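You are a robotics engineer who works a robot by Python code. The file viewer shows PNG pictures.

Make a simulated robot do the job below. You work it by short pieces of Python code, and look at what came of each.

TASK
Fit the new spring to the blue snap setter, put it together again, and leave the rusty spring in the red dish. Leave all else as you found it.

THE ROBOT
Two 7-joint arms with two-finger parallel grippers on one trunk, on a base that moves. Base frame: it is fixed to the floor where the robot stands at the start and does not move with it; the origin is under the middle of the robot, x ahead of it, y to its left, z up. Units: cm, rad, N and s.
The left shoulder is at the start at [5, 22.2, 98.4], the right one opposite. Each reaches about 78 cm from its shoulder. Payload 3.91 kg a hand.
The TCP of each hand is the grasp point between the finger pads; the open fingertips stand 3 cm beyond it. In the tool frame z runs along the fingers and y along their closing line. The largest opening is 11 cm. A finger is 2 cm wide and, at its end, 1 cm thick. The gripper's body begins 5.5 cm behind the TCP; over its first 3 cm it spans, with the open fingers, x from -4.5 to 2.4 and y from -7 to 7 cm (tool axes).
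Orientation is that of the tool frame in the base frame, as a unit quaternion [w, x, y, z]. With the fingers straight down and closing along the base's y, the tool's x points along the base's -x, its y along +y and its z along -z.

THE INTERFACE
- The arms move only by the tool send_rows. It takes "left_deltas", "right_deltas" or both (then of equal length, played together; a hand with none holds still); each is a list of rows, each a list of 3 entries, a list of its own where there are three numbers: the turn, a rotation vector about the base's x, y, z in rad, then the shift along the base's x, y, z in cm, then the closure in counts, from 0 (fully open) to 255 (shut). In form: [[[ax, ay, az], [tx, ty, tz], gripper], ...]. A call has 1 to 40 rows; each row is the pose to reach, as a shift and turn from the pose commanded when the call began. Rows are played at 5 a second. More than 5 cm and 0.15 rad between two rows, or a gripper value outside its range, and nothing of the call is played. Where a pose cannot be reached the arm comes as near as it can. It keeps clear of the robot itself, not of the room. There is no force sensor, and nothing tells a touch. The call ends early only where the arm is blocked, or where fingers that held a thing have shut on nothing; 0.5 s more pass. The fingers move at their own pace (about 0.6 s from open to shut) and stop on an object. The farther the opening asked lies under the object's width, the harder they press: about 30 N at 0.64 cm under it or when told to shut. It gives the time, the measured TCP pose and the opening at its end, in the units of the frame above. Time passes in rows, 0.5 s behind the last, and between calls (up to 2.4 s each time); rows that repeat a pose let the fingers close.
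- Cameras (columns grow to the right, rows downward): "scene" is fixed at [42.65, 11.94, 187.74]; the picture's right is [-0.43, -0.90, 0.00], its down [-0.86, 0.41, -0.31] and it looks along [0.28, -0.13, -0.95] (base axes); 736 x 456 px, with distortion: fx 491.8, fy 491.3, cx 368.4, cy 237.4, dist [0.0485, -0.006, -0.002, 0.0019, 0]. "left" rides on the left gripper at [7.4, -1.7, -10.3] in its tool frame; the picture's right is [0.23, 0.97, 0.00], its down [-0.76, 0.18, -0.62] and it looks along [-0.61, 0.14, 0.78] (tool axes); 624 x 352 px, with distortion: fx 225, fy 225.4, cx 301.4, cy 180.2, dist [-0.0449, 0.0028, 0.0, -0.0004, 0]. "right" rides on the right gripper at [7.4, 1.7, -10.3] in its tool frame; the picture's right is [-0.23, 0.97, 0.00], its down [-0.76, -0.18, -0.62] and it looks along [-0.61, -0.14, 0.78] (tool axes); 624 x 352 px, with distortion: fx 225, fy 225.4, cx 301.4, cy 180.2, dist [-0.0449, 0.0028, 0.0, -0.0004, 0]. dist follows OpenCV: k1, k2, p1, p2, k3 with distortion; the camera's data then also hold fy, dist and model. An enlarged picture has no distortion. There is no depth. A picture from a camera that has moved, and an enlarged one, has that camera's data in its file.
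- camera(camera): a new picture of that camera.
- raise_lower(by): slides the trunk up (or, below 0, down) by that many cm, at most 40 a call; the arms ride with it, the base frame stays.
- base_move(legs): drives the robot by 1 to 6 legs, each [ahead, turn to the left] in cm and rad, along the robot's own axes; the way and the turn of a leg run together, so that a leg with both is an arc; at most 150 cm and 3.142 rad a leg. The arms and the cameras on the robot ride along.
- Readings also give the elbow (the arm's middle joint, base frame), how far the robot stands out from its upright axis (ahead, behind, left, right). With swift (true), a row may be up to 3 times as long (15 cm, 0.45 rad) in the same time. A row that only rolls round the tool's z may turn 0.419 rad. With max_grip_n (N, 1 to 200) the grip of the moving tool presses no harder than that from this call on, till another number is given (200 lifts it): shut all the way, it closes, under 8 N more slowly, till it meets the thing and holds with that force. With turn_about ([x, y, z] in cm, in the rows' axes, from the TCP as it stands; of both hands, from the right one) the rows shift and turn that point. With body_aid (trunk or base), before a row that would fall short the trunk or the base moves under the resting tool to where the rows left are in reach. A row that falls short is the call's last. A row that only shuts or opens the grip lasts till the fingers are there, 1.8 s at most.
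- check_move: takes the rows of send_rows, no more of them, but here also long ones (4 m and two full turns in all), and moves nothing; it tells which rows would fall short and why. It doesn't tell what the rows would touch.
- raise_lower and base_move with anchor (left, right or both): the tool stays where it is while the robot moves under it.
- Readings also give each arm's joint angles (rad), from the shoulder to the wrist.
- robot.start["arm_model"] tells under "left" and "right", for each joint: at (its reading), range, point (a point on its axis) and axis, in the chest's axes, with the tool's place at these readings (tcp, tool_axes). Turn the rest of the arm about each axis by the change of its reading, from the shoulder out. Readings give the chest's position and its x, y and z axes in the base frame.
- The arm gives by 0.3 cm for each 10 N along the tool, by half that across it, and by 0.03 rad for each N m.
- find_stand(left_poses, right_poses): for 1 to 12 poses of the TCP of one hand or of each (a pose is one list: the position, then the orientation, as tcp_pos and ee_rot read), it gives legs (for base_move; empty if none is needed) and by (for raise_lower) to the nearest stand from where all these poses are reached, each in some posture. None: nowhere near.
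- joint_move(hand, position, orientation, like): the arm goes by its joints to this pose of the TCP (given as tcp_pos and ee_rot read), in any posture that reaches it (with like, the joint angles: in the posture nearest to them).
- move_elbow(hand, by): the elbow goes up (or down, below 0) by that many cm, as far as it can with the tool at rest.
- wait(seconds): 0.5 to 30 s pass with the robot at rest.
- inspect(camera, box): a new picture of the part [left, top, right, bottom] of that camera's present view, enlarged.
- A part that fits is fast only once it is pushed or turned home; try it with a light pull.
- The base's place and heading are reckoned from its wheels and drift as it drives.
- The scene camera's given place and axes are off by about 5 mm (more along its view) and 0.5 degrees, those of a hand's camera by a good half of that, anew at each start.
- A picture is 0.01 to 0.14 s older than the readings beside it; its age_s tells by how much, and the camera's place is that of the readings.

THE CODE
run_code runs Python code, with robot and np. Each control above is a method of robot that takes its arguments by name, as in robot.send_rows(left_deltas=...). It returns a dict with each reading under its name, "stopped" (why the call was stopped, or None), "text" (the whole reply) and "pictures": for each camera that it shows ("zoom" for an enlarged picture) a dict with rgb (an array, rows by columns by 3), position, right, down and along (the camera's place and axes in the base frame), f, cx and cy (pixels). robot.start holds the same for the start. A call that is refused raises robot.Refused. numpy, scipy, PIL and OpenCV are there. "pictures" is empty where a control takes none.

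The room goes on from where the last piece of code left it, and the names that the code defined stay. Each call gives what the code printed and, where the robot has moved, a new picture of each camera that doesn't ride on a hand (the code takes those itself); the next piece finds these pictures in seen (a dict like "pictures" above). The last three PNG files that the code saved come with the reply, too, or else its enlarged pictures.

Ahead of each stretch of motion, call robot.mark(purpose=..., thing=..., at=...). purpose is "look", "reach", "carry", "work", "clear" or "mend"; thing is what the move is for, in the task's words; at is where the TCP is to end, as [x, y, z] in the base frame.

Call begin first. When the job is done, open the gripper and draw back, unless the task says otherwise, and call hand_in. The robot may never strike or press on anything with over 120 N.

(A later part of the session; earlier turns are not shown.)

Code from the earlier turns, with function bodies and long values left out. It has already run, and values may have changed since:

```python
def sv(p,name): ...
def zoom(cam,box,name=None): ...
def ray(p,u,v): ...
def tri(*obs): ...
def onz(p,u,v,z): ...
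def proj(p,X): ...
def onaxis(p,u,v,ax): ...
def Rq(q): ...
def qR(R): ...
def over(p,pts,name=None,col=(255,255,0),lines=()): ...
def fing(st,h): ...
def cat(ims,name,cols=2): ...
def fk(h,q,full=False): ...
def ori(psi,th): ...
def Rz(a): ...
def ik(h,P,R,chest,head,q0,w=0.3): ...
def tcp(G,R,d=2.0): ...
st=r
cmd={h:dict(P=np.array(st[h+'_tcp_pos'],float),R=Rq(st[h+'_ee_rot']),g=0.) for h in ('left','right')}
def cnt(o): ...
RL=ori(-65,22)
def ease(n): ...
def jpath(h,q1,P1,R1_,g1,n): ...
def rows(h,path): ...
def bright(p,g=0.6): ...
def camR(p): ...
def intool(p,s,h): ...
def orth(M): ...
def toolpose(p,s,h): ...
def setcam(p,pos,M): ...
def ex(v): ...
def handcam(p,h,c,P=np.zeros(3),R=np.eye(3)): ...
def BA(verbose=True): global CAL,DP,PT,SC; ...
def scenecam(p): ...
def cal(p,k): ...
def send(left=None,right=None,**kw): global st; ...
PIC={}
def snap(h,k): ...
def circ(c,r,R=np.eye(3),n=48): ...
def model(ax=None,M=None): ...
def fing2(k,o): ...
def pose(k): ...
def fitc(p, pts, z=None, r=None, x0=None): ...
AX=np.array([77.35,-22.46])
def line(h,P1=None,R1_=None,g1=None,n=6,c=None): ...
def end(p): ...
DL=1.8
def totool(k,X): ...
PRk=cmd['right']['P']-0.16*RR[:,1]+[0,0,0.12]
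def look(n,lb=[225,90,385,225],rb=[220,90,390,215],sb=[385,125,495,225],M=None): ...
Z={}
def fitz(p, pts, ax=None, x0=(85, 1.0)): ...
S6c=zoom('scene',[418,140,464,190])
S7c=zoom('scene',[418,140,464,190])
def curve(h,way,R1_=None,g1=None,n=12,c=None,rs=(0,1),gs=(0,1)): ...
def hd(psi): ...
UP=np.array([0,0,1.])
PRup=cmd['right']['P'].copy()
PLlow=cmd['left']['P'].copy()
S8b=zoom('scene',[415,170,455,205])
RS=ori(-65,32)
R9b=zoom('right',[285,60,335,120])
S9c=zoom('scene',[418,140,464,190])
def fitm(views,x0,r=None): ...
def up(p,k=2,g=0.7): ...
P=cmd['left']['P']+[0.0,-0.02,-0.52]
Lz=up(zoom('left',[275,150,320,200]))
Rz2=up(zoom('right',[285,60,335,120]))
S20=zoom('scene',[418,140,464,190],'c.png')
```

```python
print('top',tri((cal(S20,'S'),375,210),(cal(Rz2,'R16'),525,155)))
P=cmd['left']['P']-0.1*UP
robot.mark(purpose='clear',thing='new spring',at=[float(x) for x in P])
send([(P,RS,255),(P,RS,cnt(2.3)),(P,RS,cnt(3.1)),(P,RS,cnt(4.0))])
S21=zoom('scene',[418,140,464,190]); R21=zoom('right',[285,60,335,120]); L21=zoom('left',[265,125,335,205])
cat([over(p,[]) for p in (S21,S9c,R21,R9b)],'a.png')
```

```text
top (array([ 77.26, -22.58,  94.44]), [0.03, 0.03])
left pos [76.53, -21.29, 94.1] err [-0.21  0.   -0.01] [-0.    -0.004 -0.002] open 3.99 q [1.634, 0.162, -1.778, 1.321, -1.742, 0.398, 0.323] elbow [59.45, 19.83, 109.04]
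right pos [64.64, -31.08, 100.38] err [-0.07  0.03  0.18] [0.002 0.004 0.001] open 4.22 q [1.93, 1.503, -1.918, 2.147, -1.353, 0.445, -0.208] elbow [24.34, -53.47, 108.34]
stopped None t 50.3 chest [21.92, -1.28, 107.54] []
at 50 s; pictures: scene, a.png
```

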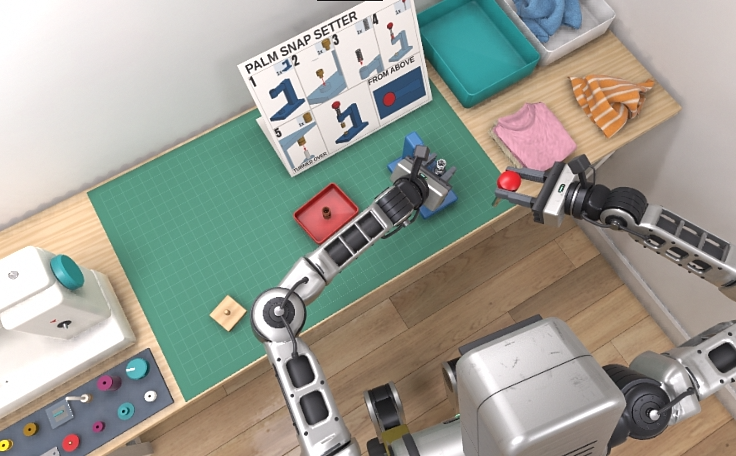

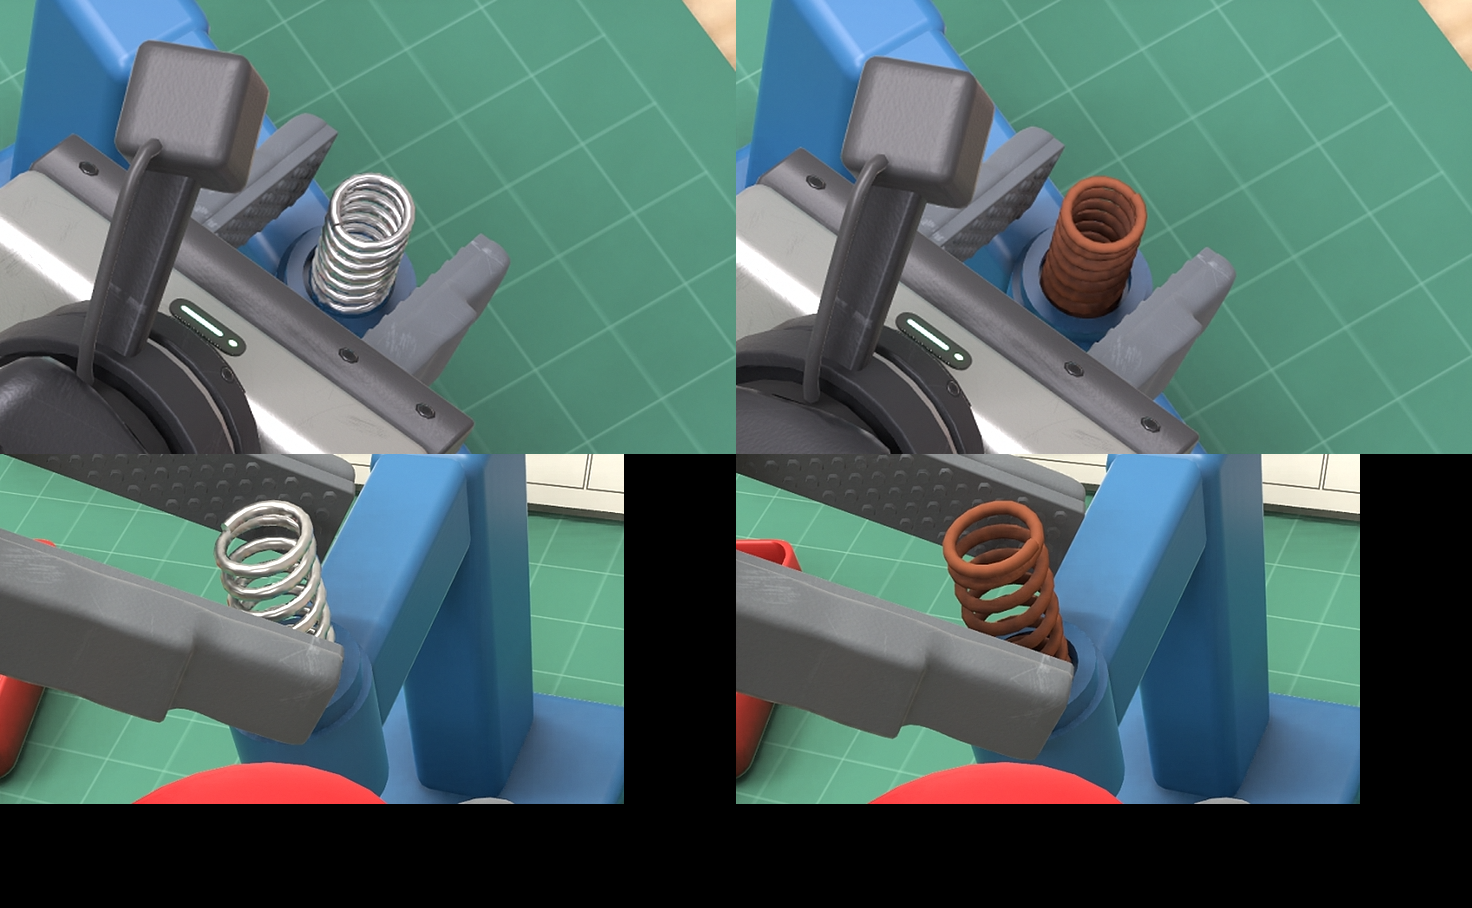

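```python
PLv=tcp([*AX,92.3],RL,DL)-5.5*hd(-65)
pl=curve('left',[cmd['left']['P']-3*hd(-65),PLv],RL,n=8,rs=(0.1,1.0)); pl+= [pl[-1]]*5
PR1=PRup-0.55*UP
pr=curve('right',[PRup-5*hd(35)+1.2*UP,PRup+1.0*UP,PR1],n=13)
print([tuple((a[0]-PRup+[*AX,95.55]).round(1).tolist()) for a in pr])
robot.mark(purpose='carry',thing='plunger, back through the new spring',at=[float(x) for x in PRk])
send(pl,pr)
snap('left','L22'); snap('right','R22')
Lz=up(zoom('left',[280,20,365,135])); S22=zoom('scene',[418,140,464,190]); sv(Lz,'a.png')
cat([over(p,[]) for p in (S22,S7c)],'b.png'); cat([over(PIC['L22'],[]),over(PIC['R22'],[])],'c.png')
```

```text
[(66.0, -30.4, 88.2), (66.5, -30.0, 88.8), (67.4, -29.4, 89.8), (68.5, -28.7, 91.0), (69.6, -27.9, 92.2), (70.8, -27.1, 93.4), (71.9, -26.2, 94.6), (73.2, -25.4, 95.6), (74.5, -24.5, 96.5), (76.0, -23.4, 96.6), (77.0, -22.7, 96.0), (77.3, -22.5, 95.3), (77.4, -22.5, 95.0)]
left pos [74.34, -16.01, 93.06] err [ 0.02 -0.05  0.09] [ 0.    -0.003  0.003] open 3.99 q [1.44, 0.415, -1.646, 1.621, -2.32, 0.328, 0.67] elbow [58.14, 27.15, 103.85]
right pos [76.13, -23.18, 107.07] err [-0.04 -0.1  -0.08] [ 0.001  0.004 -0.002] open 4.22 q [1.984, 0.983, -1.859, 1.794, -1.443, 0.45, 0.12] elbow [38.38, -49.35, 114.18]
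stopped None t 53.3 chest [21.92, -1.27, 107.59] []
at 53 s; pictures: scene, a.png, b.png, c.png
```

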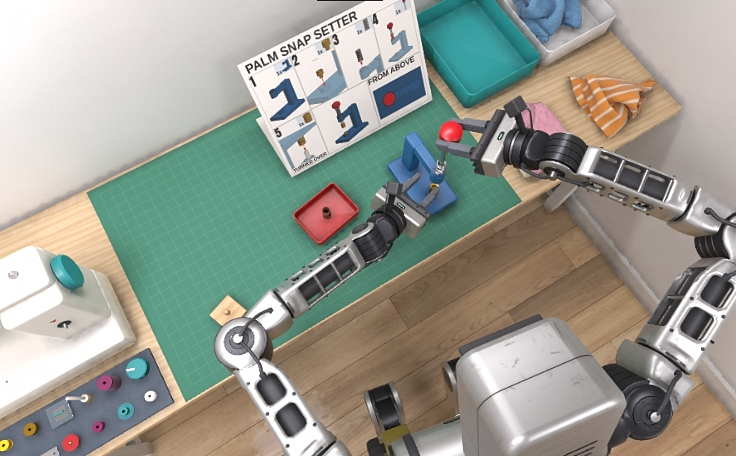

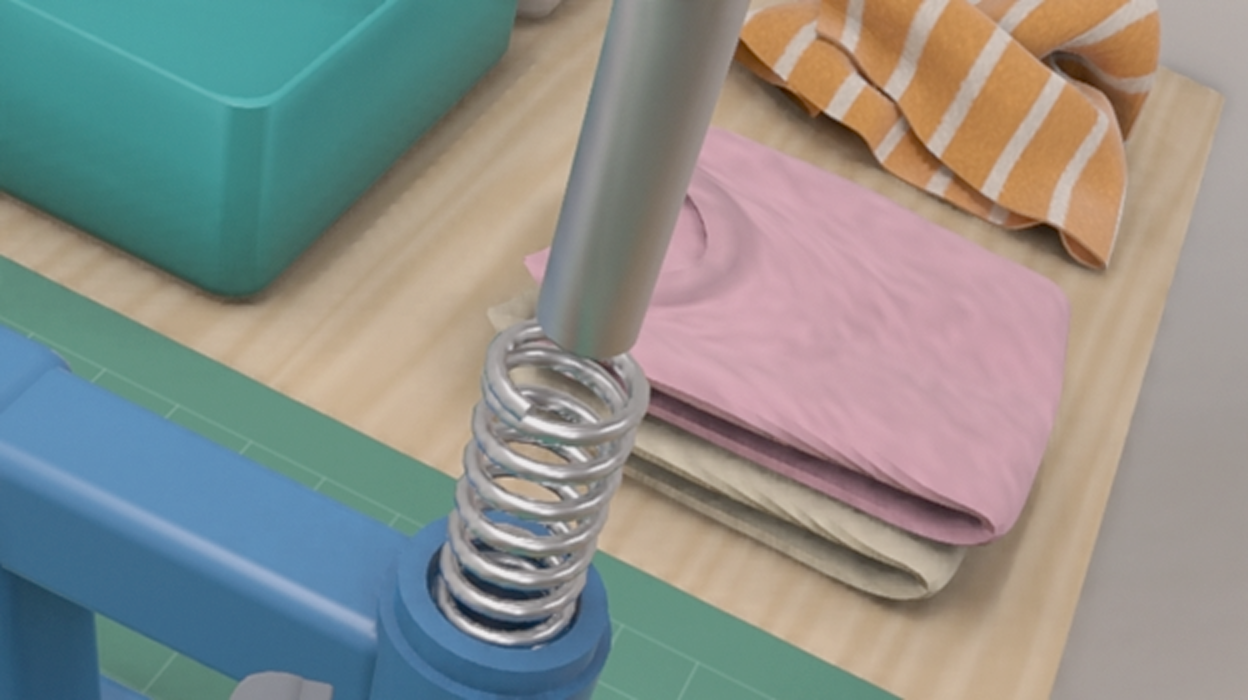

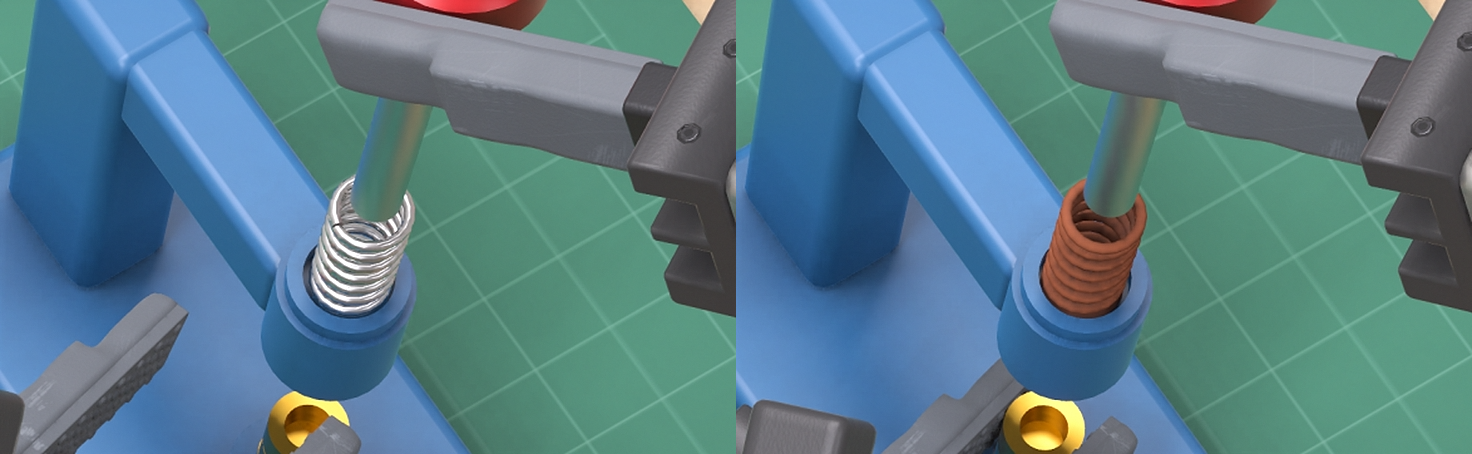

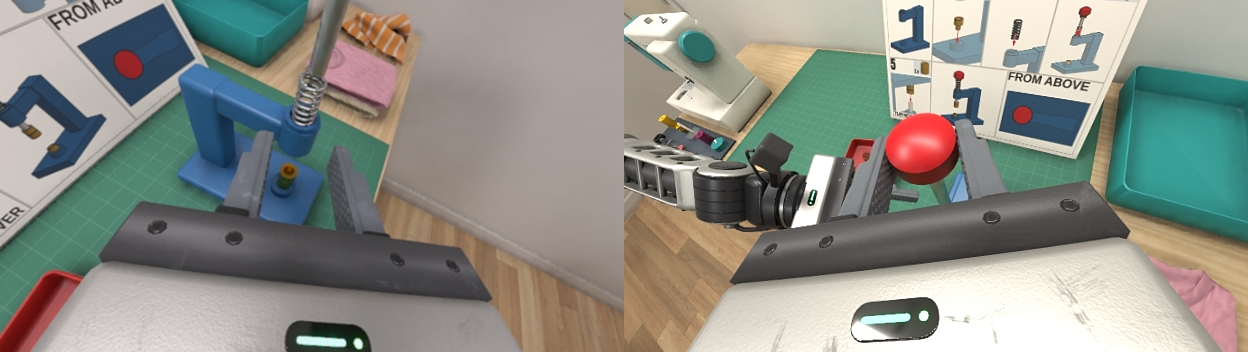

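```python
Lz2=up(zoom('left',[292,58,335,100])); Sz=up(zoom('scene',[430,155,450,178])); sv(Lz2,'a.png'); sv(Sz,'b.png'); print(Sz['f'],Lz2['f'])
```

```text
15251.8 3649.6
at 53 s; pictures: a.png, b.png
```

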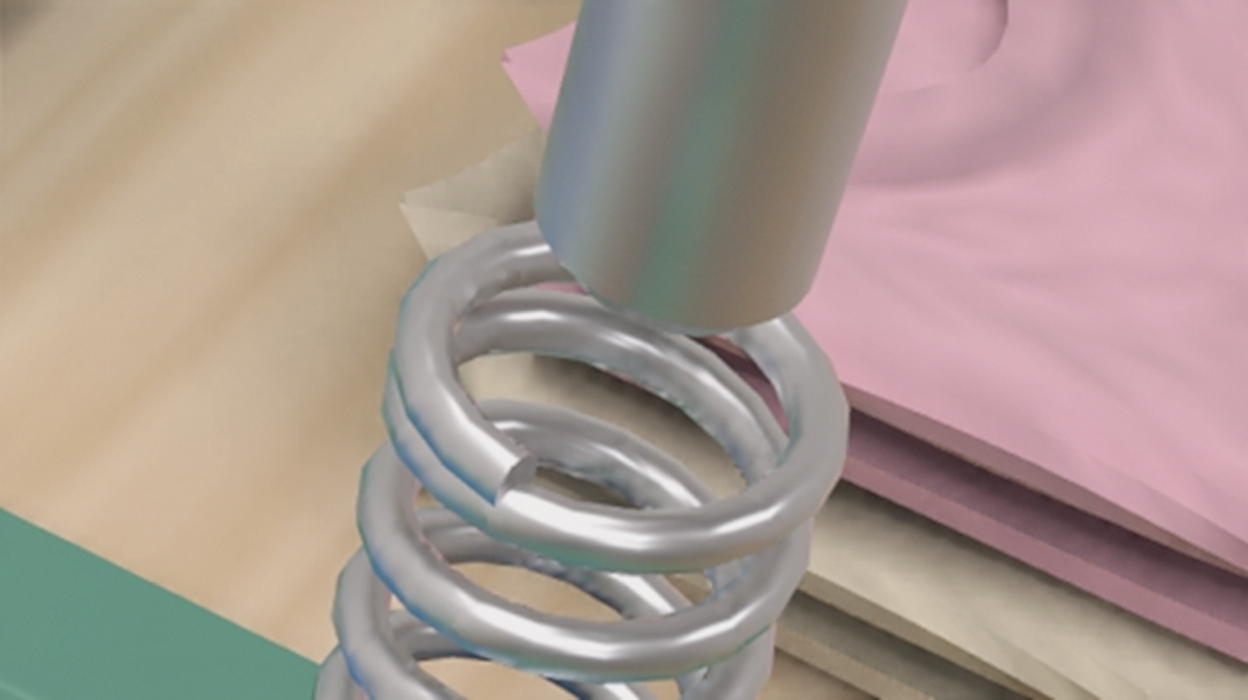

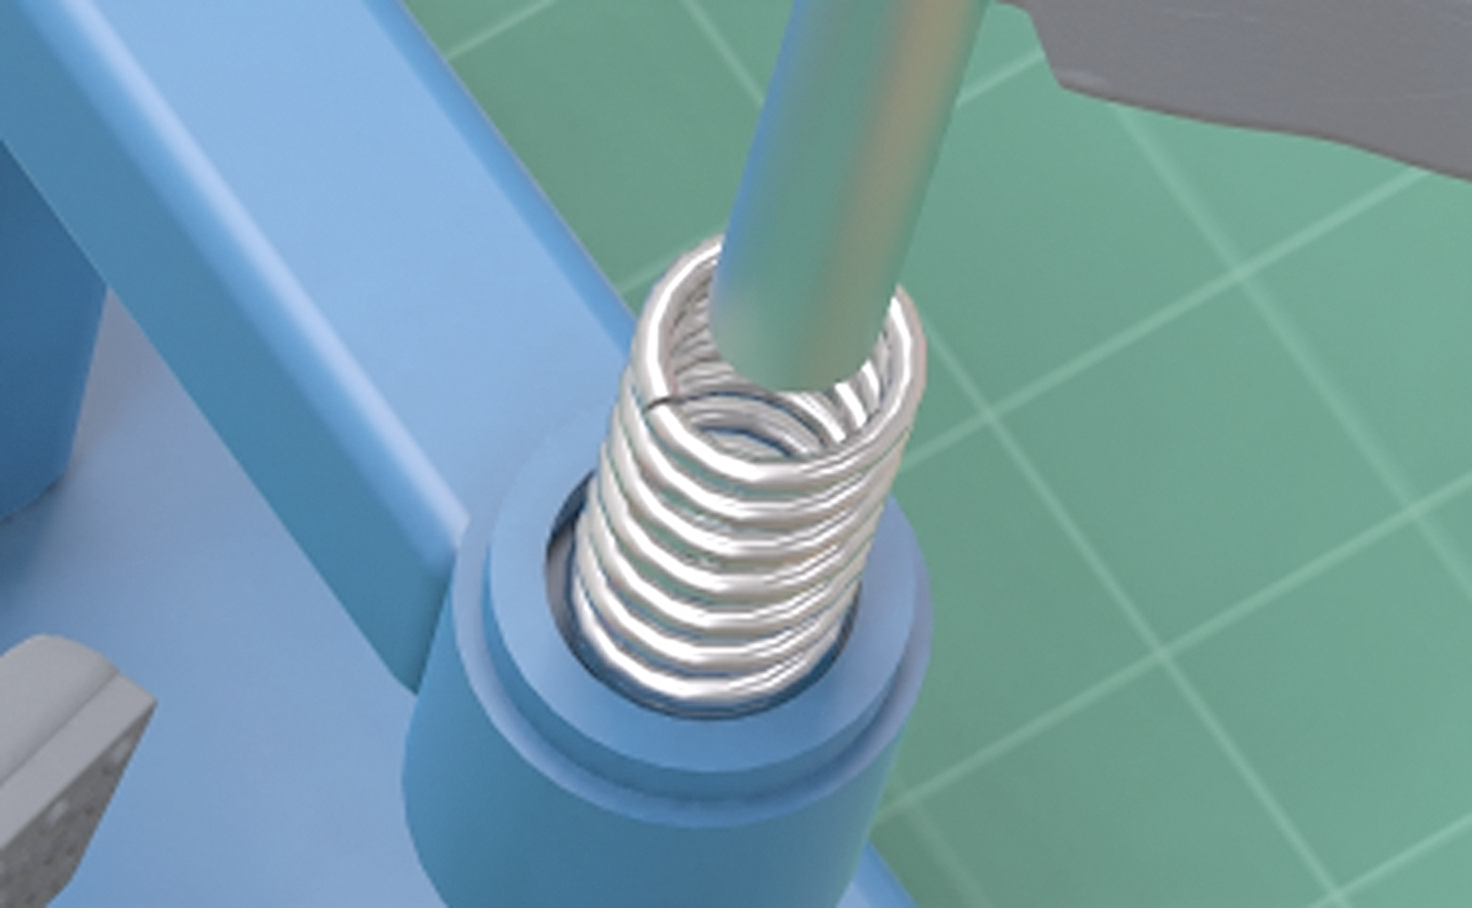

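```python
LIP=np.array([77.33,-22.47,90.88])
def shifted(p,d): q=dict(p); q['position']=p['position']+np.r_[d[:2],0]; return q
a=fitc(cal(Lz,'L22'),[(428,575),(437,607),(470,636),(520,648),(560,638),(580,610),(443,543)],z=90.88); dL=LIP-a[0]; print(a)
print(fitc(cal(Lz,'L22'),[(398,570),(412,617),(460,658),(520,674),(575,661),(606,620),(418,532),(594,570)],z=90.88))
a=fitc(cal(Sz,'S'),[(545,565),(560,632),(620,698),(705,719),(790,695),(845,635),(585,474)],z=90.88); dS=LIP-a[0]; print(a)
print(fitc(cal(Sz,'S'),[(489,565),(512,660),(600,747),(705,771),(815,742),(895,660),(915,580),(520,465)],z=90.88))
ql=shifted(cal(Lz2,'L22'),dL); qs=shifted(cal(Sz,'S'),dS)
tipL=[(537,205),(548,248),(590,295),(650,324),(715,333),(775,318),(808,290)]; tipS=[(710,315),(722,355),(755,383),(800,391),(845,378),(875,345)]
print('tip',fitm([(ql,tipL),(qs,tipS)],[*AX,95,0.58]), fitc(ql,tipL,z=95.0), fitc(qs,tipS,z=95.0))
print('spring',tri((ql,622,395),(qs,783,358)))
# rod direction in the left view
for u,v in [(613,0),(749,0),(541,300),(643,325)]: print(onaxis(shifted(cal(Lz,'L22'),dL),u,v,LIP[:2]))
```

```text
(array([ 77.42 , -22.517,   1.096]), np.float64(0.016))
(array([ 77.407, -22.462,   1.483]), np.float64(0.017))
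(array([ 77.329, -22.459,   1.094]), np.float64(0.016))
(array([ 77.329, -22.461,   1.492]), np.float64(0.021))
tip (array([ 77.29 , -22.548,  94.92 ,   0.575]), 0.014) (array([ 77.252, -22.432,   0.572]), np.float64(0.013)) (array([ 77.261, -22.518,   0.574]), np.float64(0.008))
spring (array([ 77.34, -22.62,  94.11]), [0.0, 0.0])
(np.float64(98.1), 0.54)
(np.float64(98.46), -0.64)
(np.float64(95.09), 0.5)
(np.float64(95.2), -0.66)
at 53 s; pictures: none, as the robot has not moved
```

```python
P=cmd['right']['P']+[0.05,0,0]
robot.mark(purpose='work',thing='plunger, fed through the new spring and the guide',at=[float(x) for x in PRk])
send(None,curve('right',[P-0.2*UP,P-4.2*UP],n=10))
snap('left','L23'); snap('right','R23')
Lz3=up(zoom('left',[280,45,350,135])); Sz3=up(zoom('scene',[430,155,450,178])); sv(Lz3,'a.png'); sv(Sz3,'b.png'); R23=zoom('right',[220,90,390,215]); cat([over(bright(p,.8),[]) for p in (R23,Z['R6'])],'c.png')
```

```text
left pos [74.35, -16.01, 93.06] err [ 0.03 -0.05  0.09] [ 0.    -0.003  0.003] open 3.99 q [1.44, 0.415, -1.646, 1.621, -2.32, 0.328, 0.67] elbow [58.14, 27.15, 103.85]
right pos [76.16, -23.19, 103.01] err [-0.06 -0.11  0.06] [ 0.001  0.005 -0.003] open 4.22 q [1.913, 0.988, -1.901, 1.819, -1.56, 0.36, 0.18] elbow [38.67, -49.35, 113.09]
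stopped None t 55.5 chest [21.93, -1.28, 107.59] []
at 56 s; pictures: scene, a.png, b.png, c.png
```

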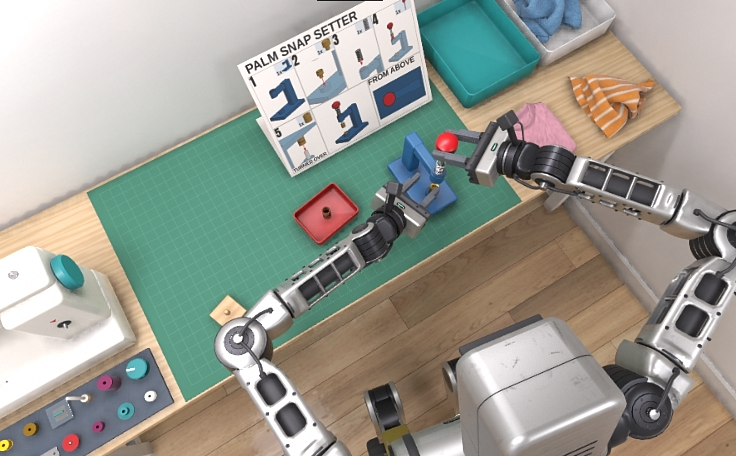

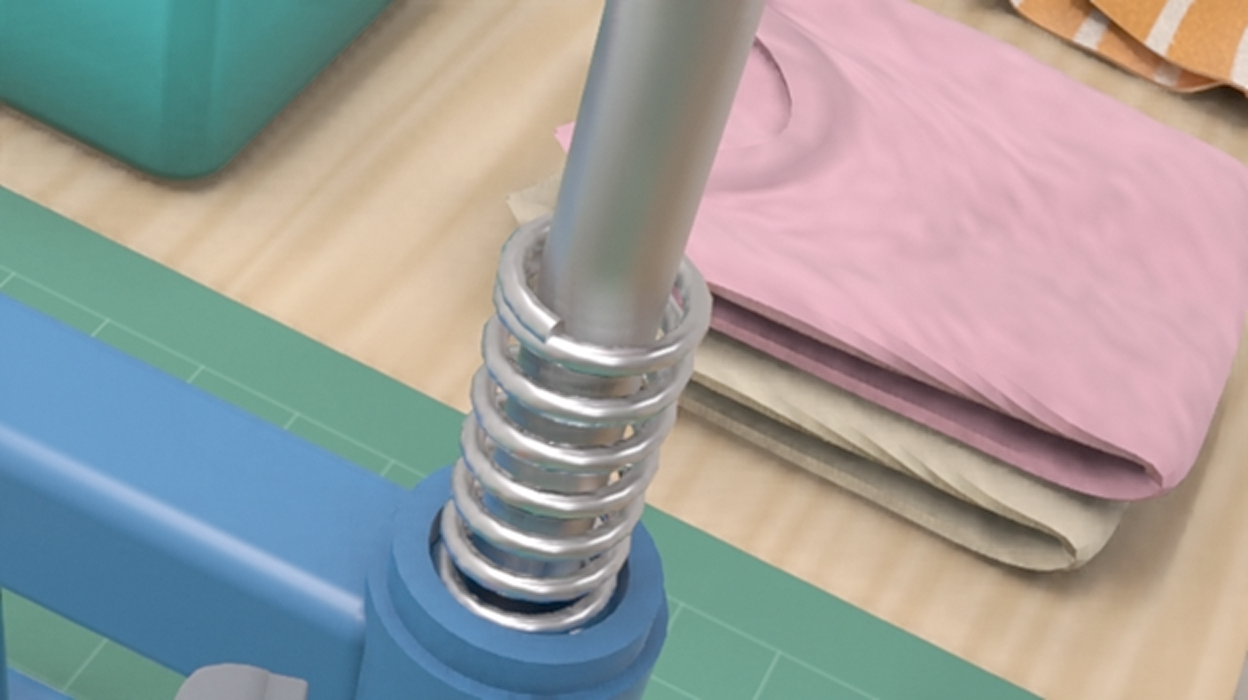

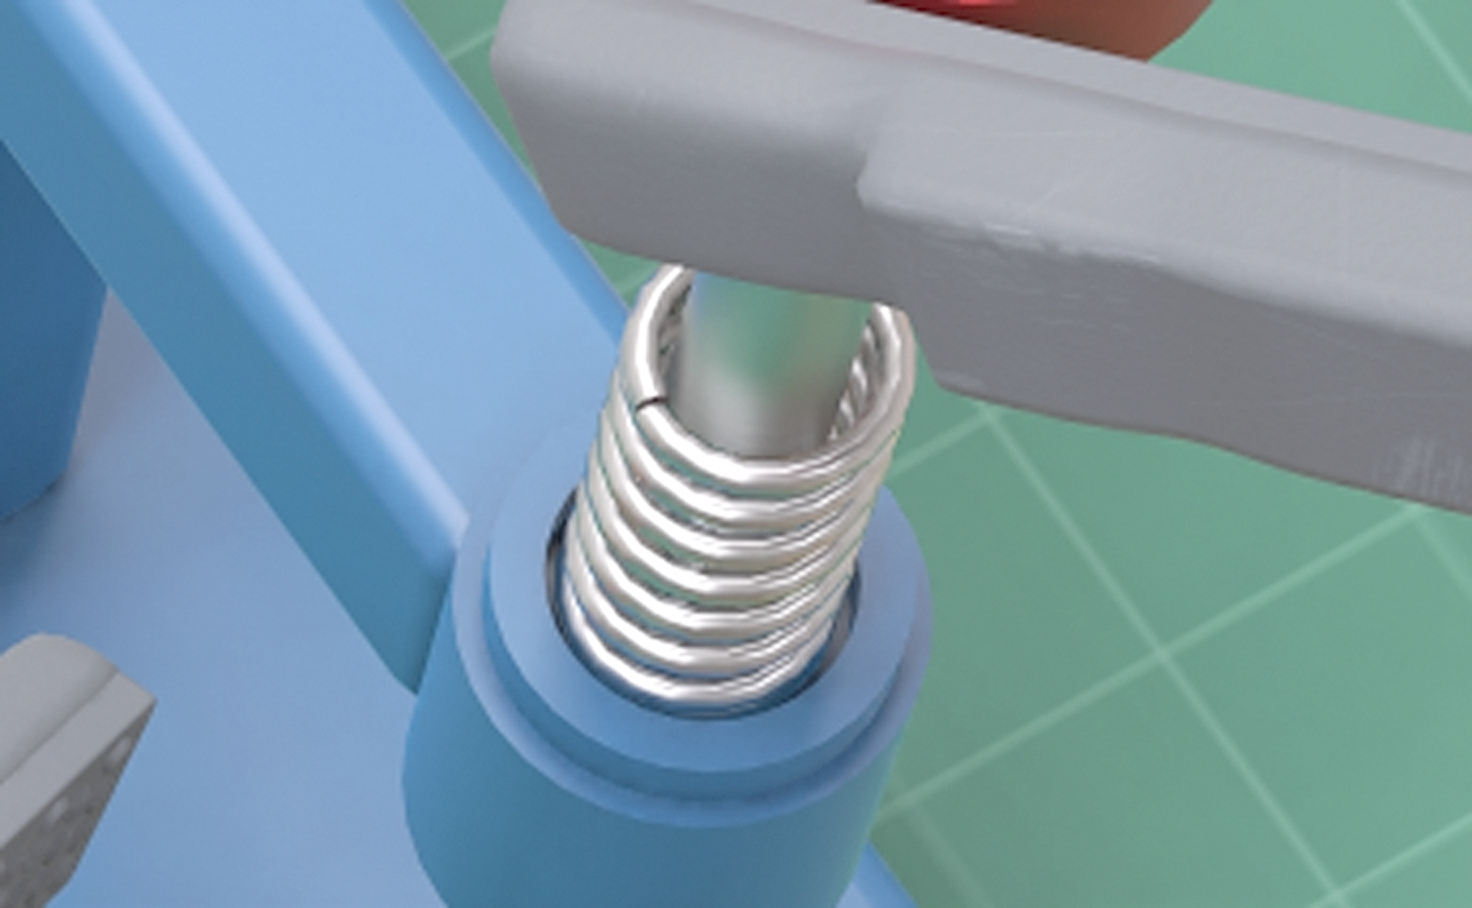

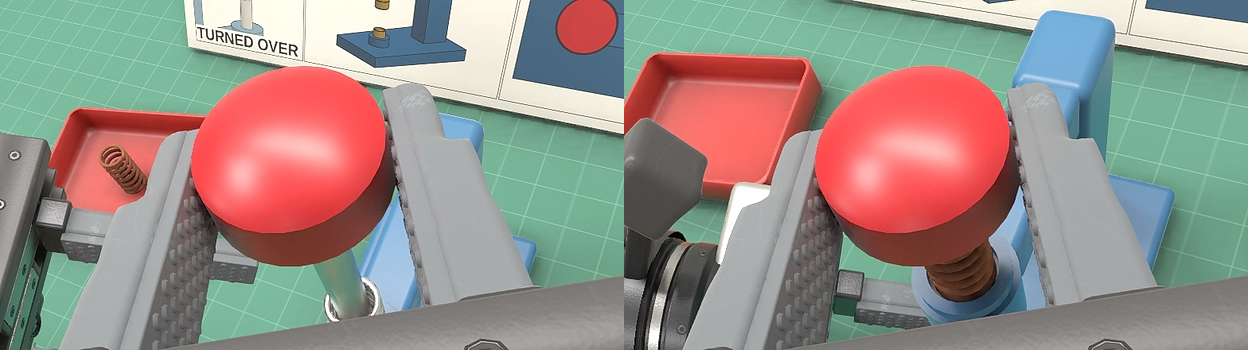

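```python
ql=shifted(cal(Lz3,'L22'),dL); qs=shifted(cal(Sz3,'S'),dS)
for u,v in [(606,0),(766,0),(551,222),(686,250)]: print(onaxis(ql,u,v,LIP[:2]))
for u,v in [(693,280),(866,320)]: print(onaxis(qs,u,v,LIP[:2]))
P=cmd['right']['P']-0.9*UP
send(None,line('right',P,n=5))
Lz4=up(zoom('left',[280,45,350,135])); Sz4=up(zoom('scene',[430,155,450,178])); sv(Lz4,'a.png'); sv(Sz4,'b.png'); R24=zoom('right',[220,90,390,215]); cat([over(bright(p,.8),[]) for p in (R24,R23)],'c.png')
```

```text
(np.float64(96.63), 0.63)
(np.float64(97.01), -0.56)
(np.float64(94.68), 0.63)
(np.float64(94.83), -0.58)
(np.float64(95.06), 0.64)
(np.float64(95.2), -0.55)
left pos [74.34, -16.01, 93.06] err [ 0.02 -0.05  0.09] [ 0.    -0.003  0.003] open 3.99 q [1.44, 0.415, -1.646, 1.621, -2.32, 0.328, 0.67] elbow [58.14, 27.15, 103.85]
right pos [76.2, -23.2, 102.08] err [-0.02 -0.12  0.03] [ 0.001  0.005 -0.003] open 4.22 q [1.895, 0.988, -1.908, 1.82, -1.59, 0.34, 0.197] elbow [38.57, -49.61, 112.78]
stopped None t 56.7 chest [21.92, -1.27, 107.59] []
at 57 s; pictures: scene, a.png, b.png, c.png
```

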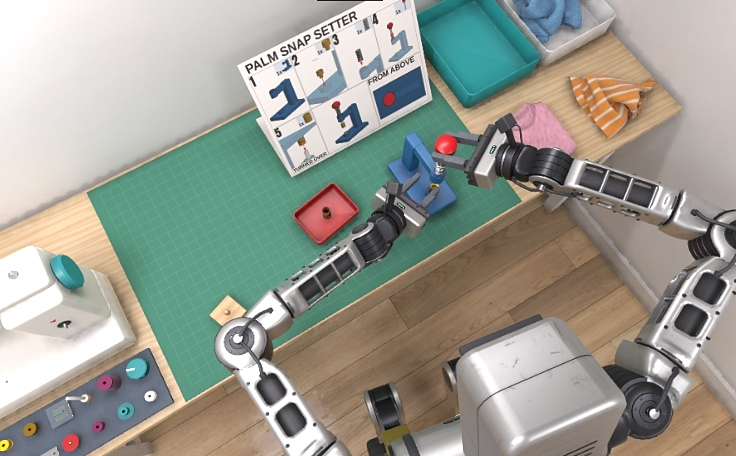

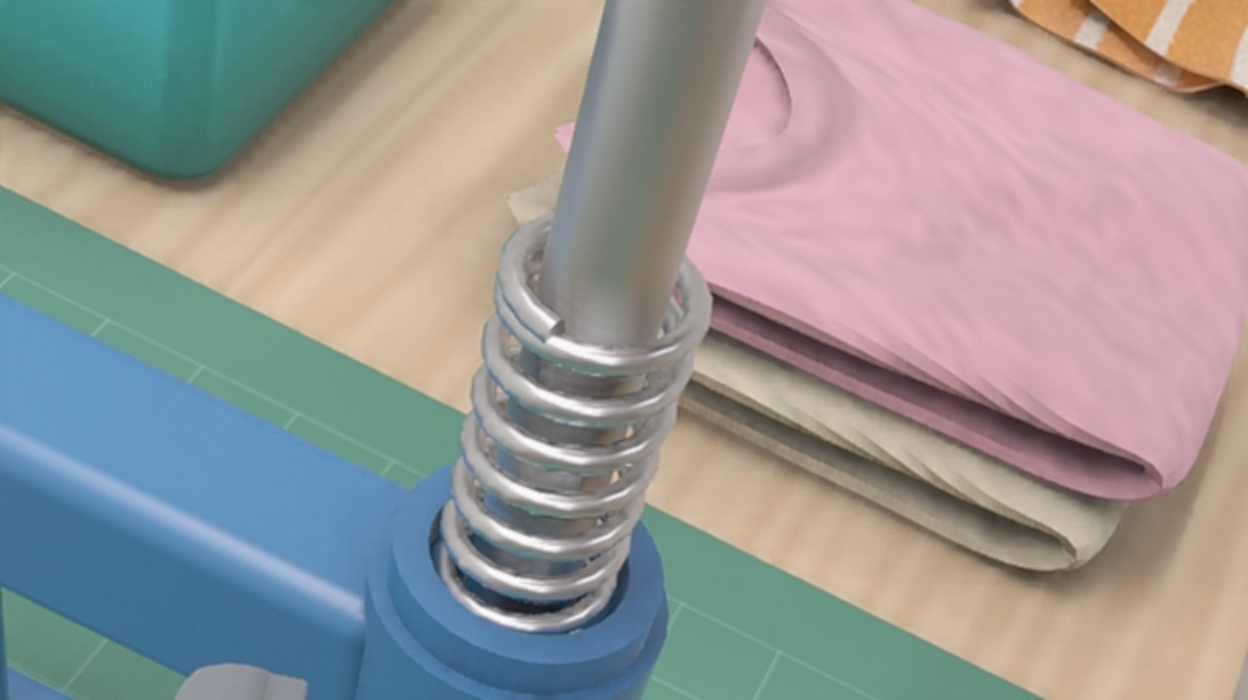

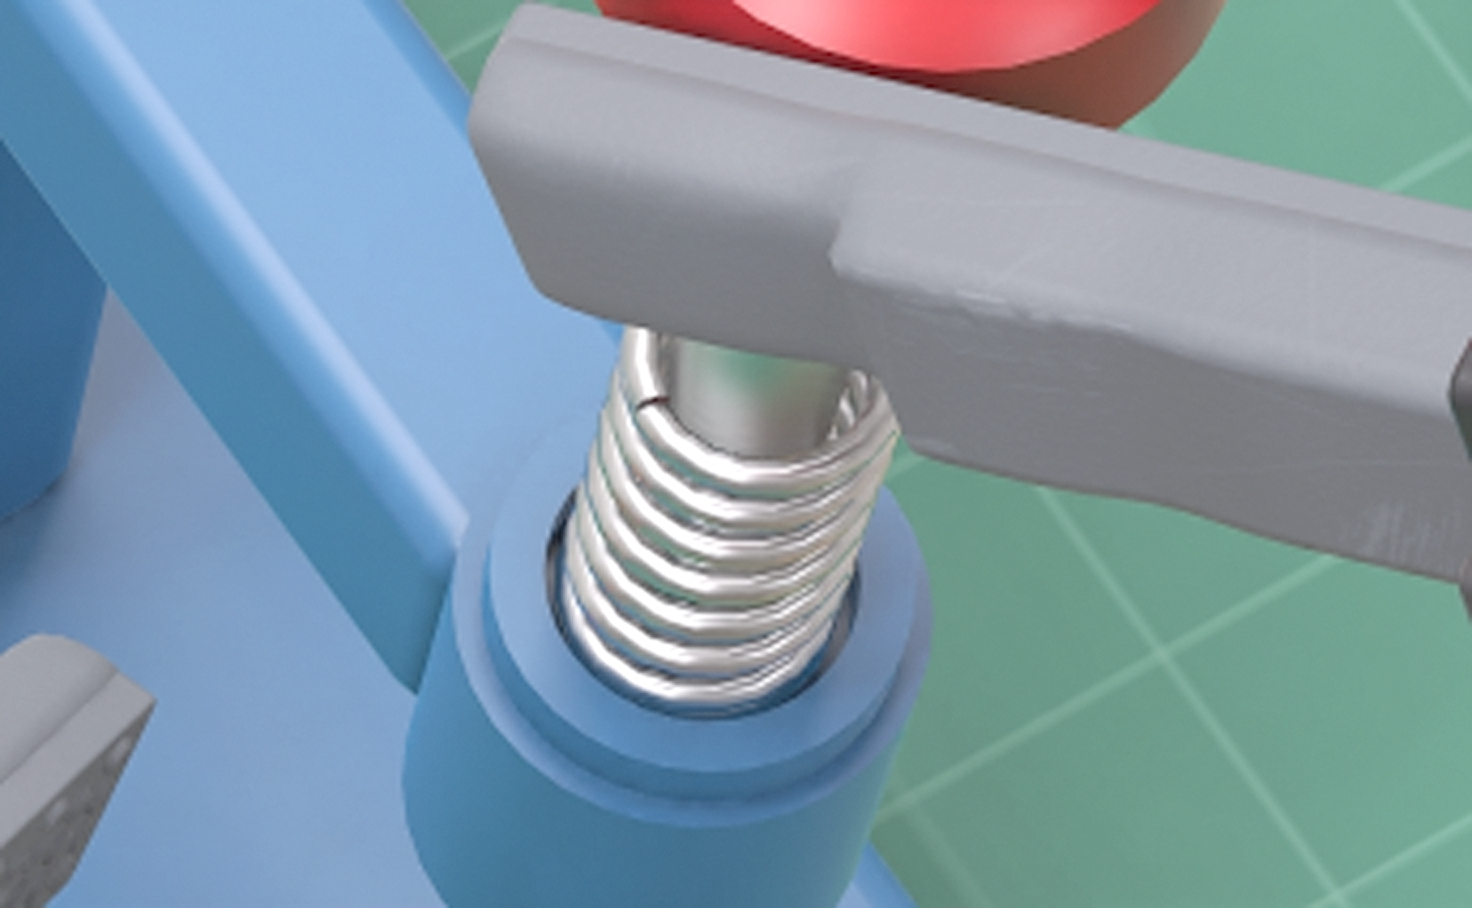

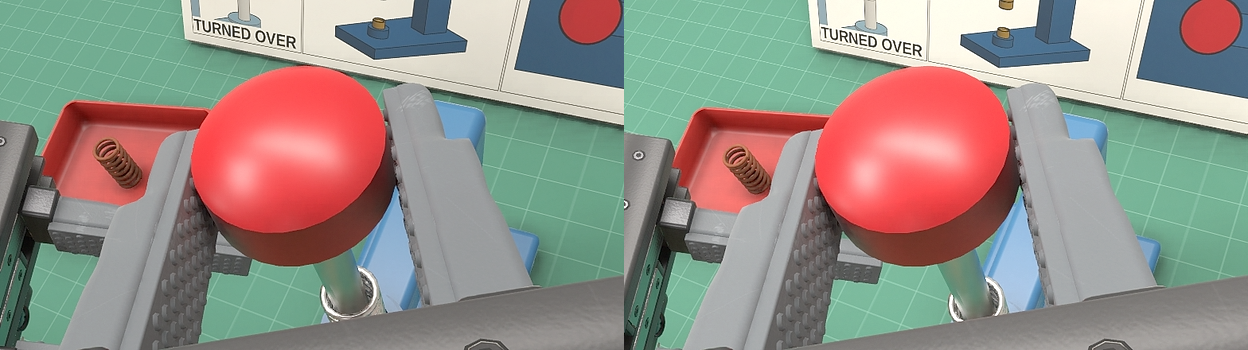

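```python
P=cmd['right']['P'].copy(); P[2]=PRk[2]-0.08; PRk2=P
pr=line('right',P,n=11); pr+=[pr[-1]]*3
pl=curve('left',[PLlow-5.5*hd(-65)+1.0*UP,PLlow],n=14)
print([(round(float((a[0]+3*a[1][:,2]-[*AX,0])@hd(-65)),1),round(float((a[0]+3*a[1][:,2])[2]),1)) for a in pl])
send(pl,pr)
MOD=[(80.12,0.93),(82.2,1.02),(84.75,0.58),(87.27,1.64)]
look(25,lb=[240,95,380,215])
S25b=zoom('scene',[415,170,455,205]); S25c=zoom('scene',[418,140,464,190])
cat([over(p,[]) for p in (S25b,S8b,S25c,S6c)],'b.png')
cat([over(bright(p,.8),[]) for p in (Z['L25'],Z['L8'],Z['R25'],Z['R6'])],'c.png')
```

```text
[(-4.4, 91.7), (-4.4, 91.1), (-4.3, 90.2), (-4.3, 89.0), (-4.1, 87.8), (-3.8, 86.5), (-3.5, 85.3), (-3.0, 84.1), (-2.3, 83.1), (-1.4, 82.2), (-0.4, 81.5), (0.4, 81.2), (0.9, 81.0), (1.1, 81.0)]
left pos [76.47, -21.12, 81.98] err [ 0.01 -0.09 -0.12] [ 0.    -0.003  0.003] open 3.99 q [1.23, 0.166, -1.691, 1.204, -2.447, 0.131, 0.639] elbow [57.5, 20.42, 97.41]
right pos [76.23, -23.11, 96.81] err [ 0.01 -0.03 -0.01] [-0.001  0.001 -0.002] open 4.22 q [1.792, 0.983, -1.953, 1.824, -1.833, 0.23, 0.36] elbow [39.14, -49.34, 110.92]
stopped None t 60.0 chest [21.82, -1.14, 107.7] []
at 60 s; pictures: scene, a.png, b.png, c.png
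```

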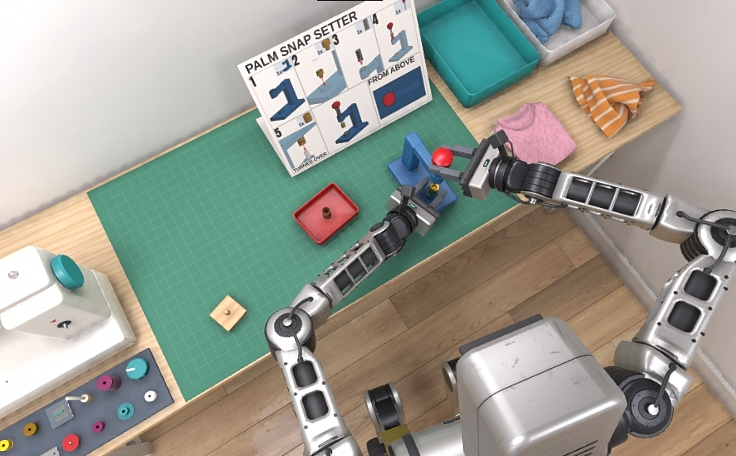

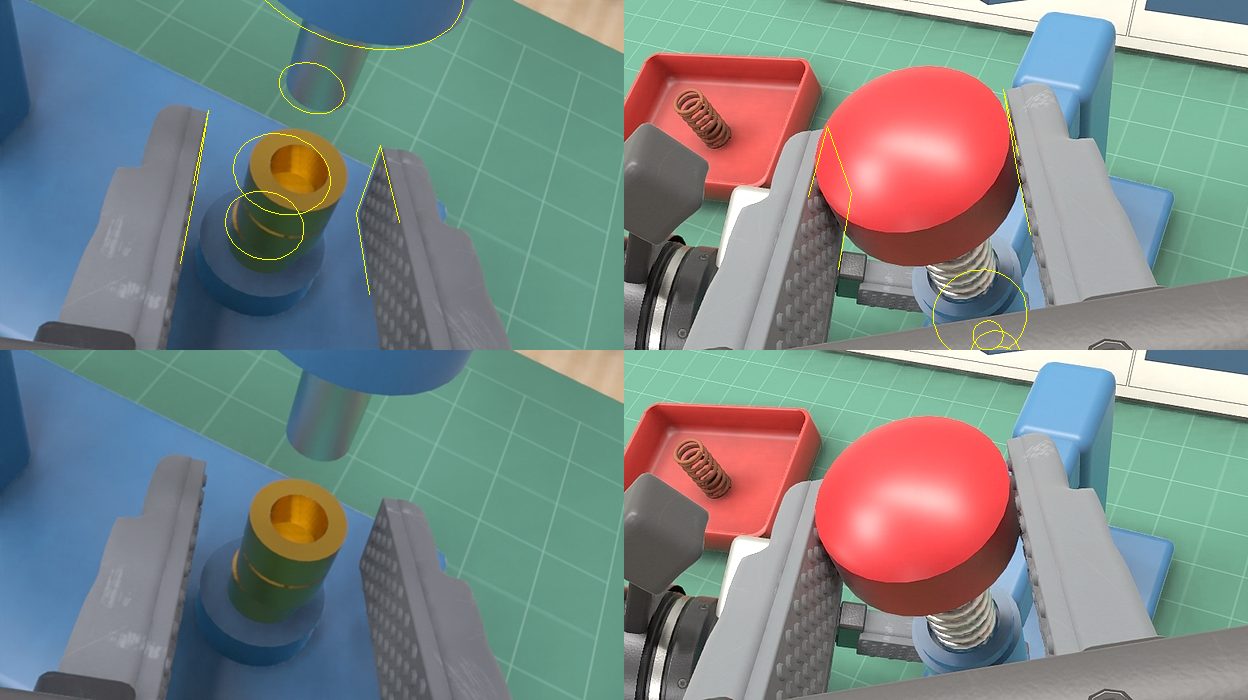

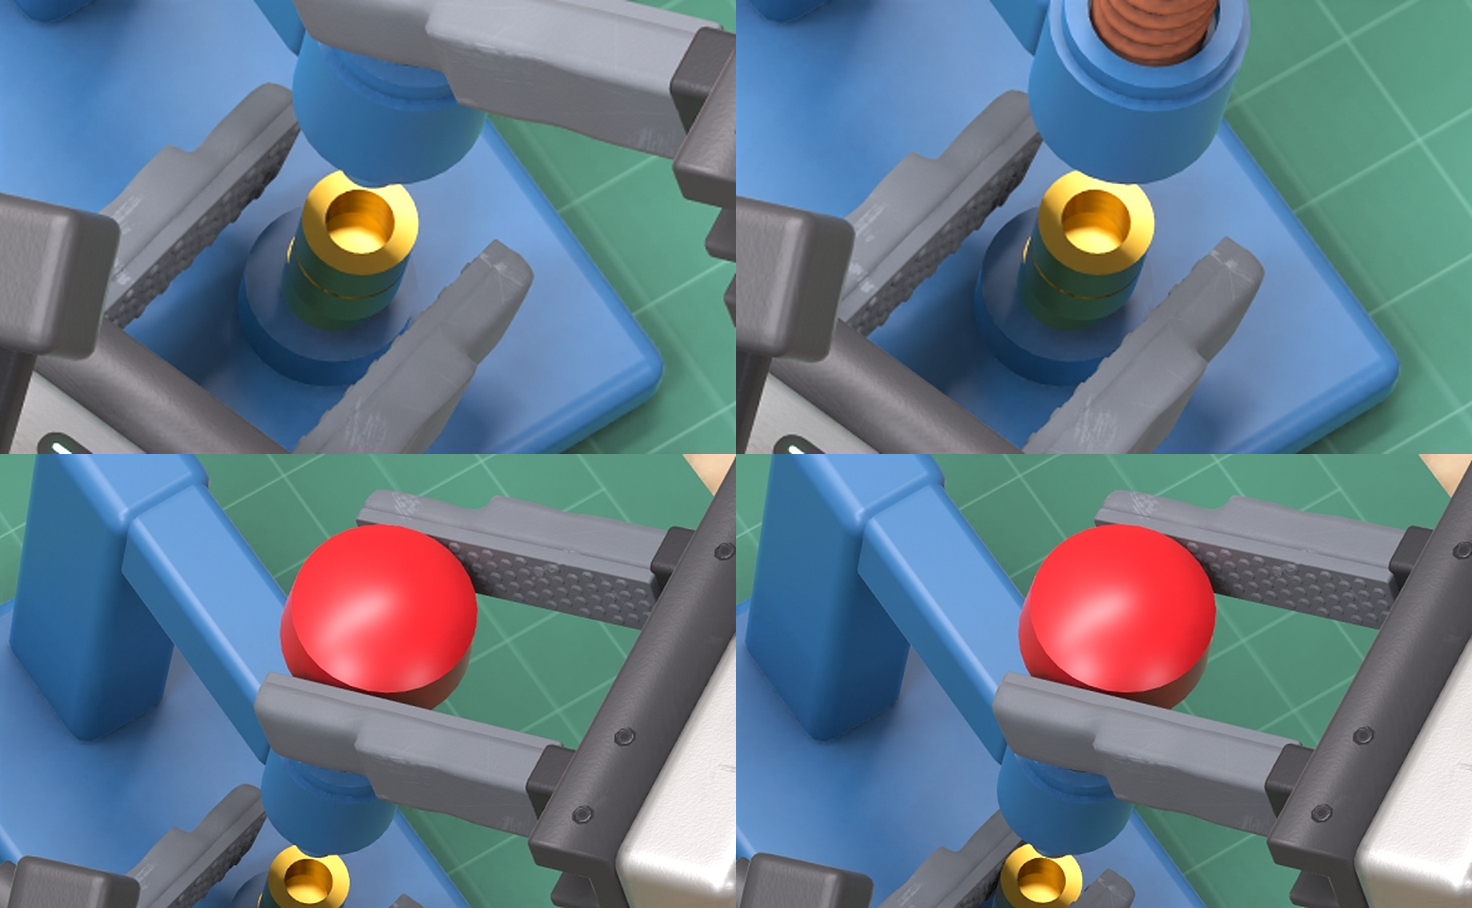

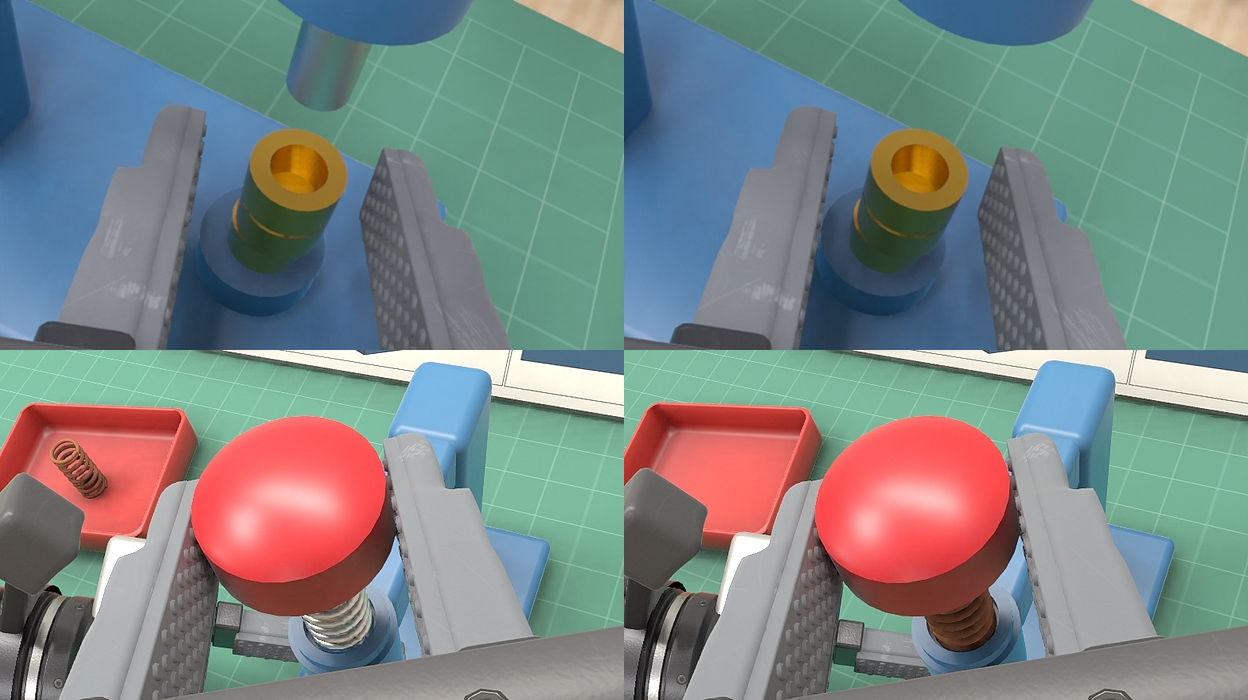

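```python
P=cmd['left']['P']+0.04*RL[:,1]
robot.mark(purpose='reach',thing='upper die',at=[float(x) for x in P])
send([(P,RL,g) for g in (cnt(3.2),cnt(2.5),cnt(2.0),255)],max_grip_n=200)
assert 1.8<st['left_opening']<2.2
P1=P-0.2*RL[:,1]+2.2*UP
robot.mark(purpose='carry',thing='upper die, onto the plunger',at=[float(x) for x in P1+1.1*UP])
send(curve('left',[P+0.6*UP,P1-0.6*UP,P1],n=6))
snap('left','L26'); snap('right','R26')
Lz=up(zoom('left',[280,130,335,190])); Sz=up(zoom('scene',[425,175,445,198])); sv(Lz,'a.png'); sv(Sz,'b.png')
```

```text
left pos [76.49, -21.14, 81.94] err [ 0.07 -0.09 -0.16] [ 0.002 -0.004  0.004] open 1.97 q [1.225, 0.164, -1.684, 1.203, -2.45, 0.136, 0.635] elbow [57.22, 20.14, 97.73]
right pos [76.23, -23.11, 96.81] err [ 0.01 -0.03 -0.01] [0.    0.    0.001] open 4.22 q [1.792, 0.983, -1.953, 1.824, -1.833, 0.23, 0.36] elbow [39.14, -49.34, 110.92]
stopped None t 61.5 chest [21.82, -1.13, 107.7] []
left pos [76.58, -21.04, 84.22] err [-0.03 -0.08 -0.08] [ 0.002 -0.003  0.004] open 1.97 q [1.283, 0.182, -1.696, 1.248, -2.4, 0.161, 0.639] elbow [58.2, 20.68, 99.27]
right pos [76.22, -23.12, 96.81] err [-0.   -0.04 -0.01] [-0.001  0.001 -0.002] open 4.22 q [1.792, 0.983, -1.953, 1.824, -1.833, 0.23, 0.36] elbow [39.14, -49.34, 110.92]
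stopped None t 63.0 chest [21.82, -1.15, 107.7] []
at 63 s; pictures: scene, a.png, b.png
```

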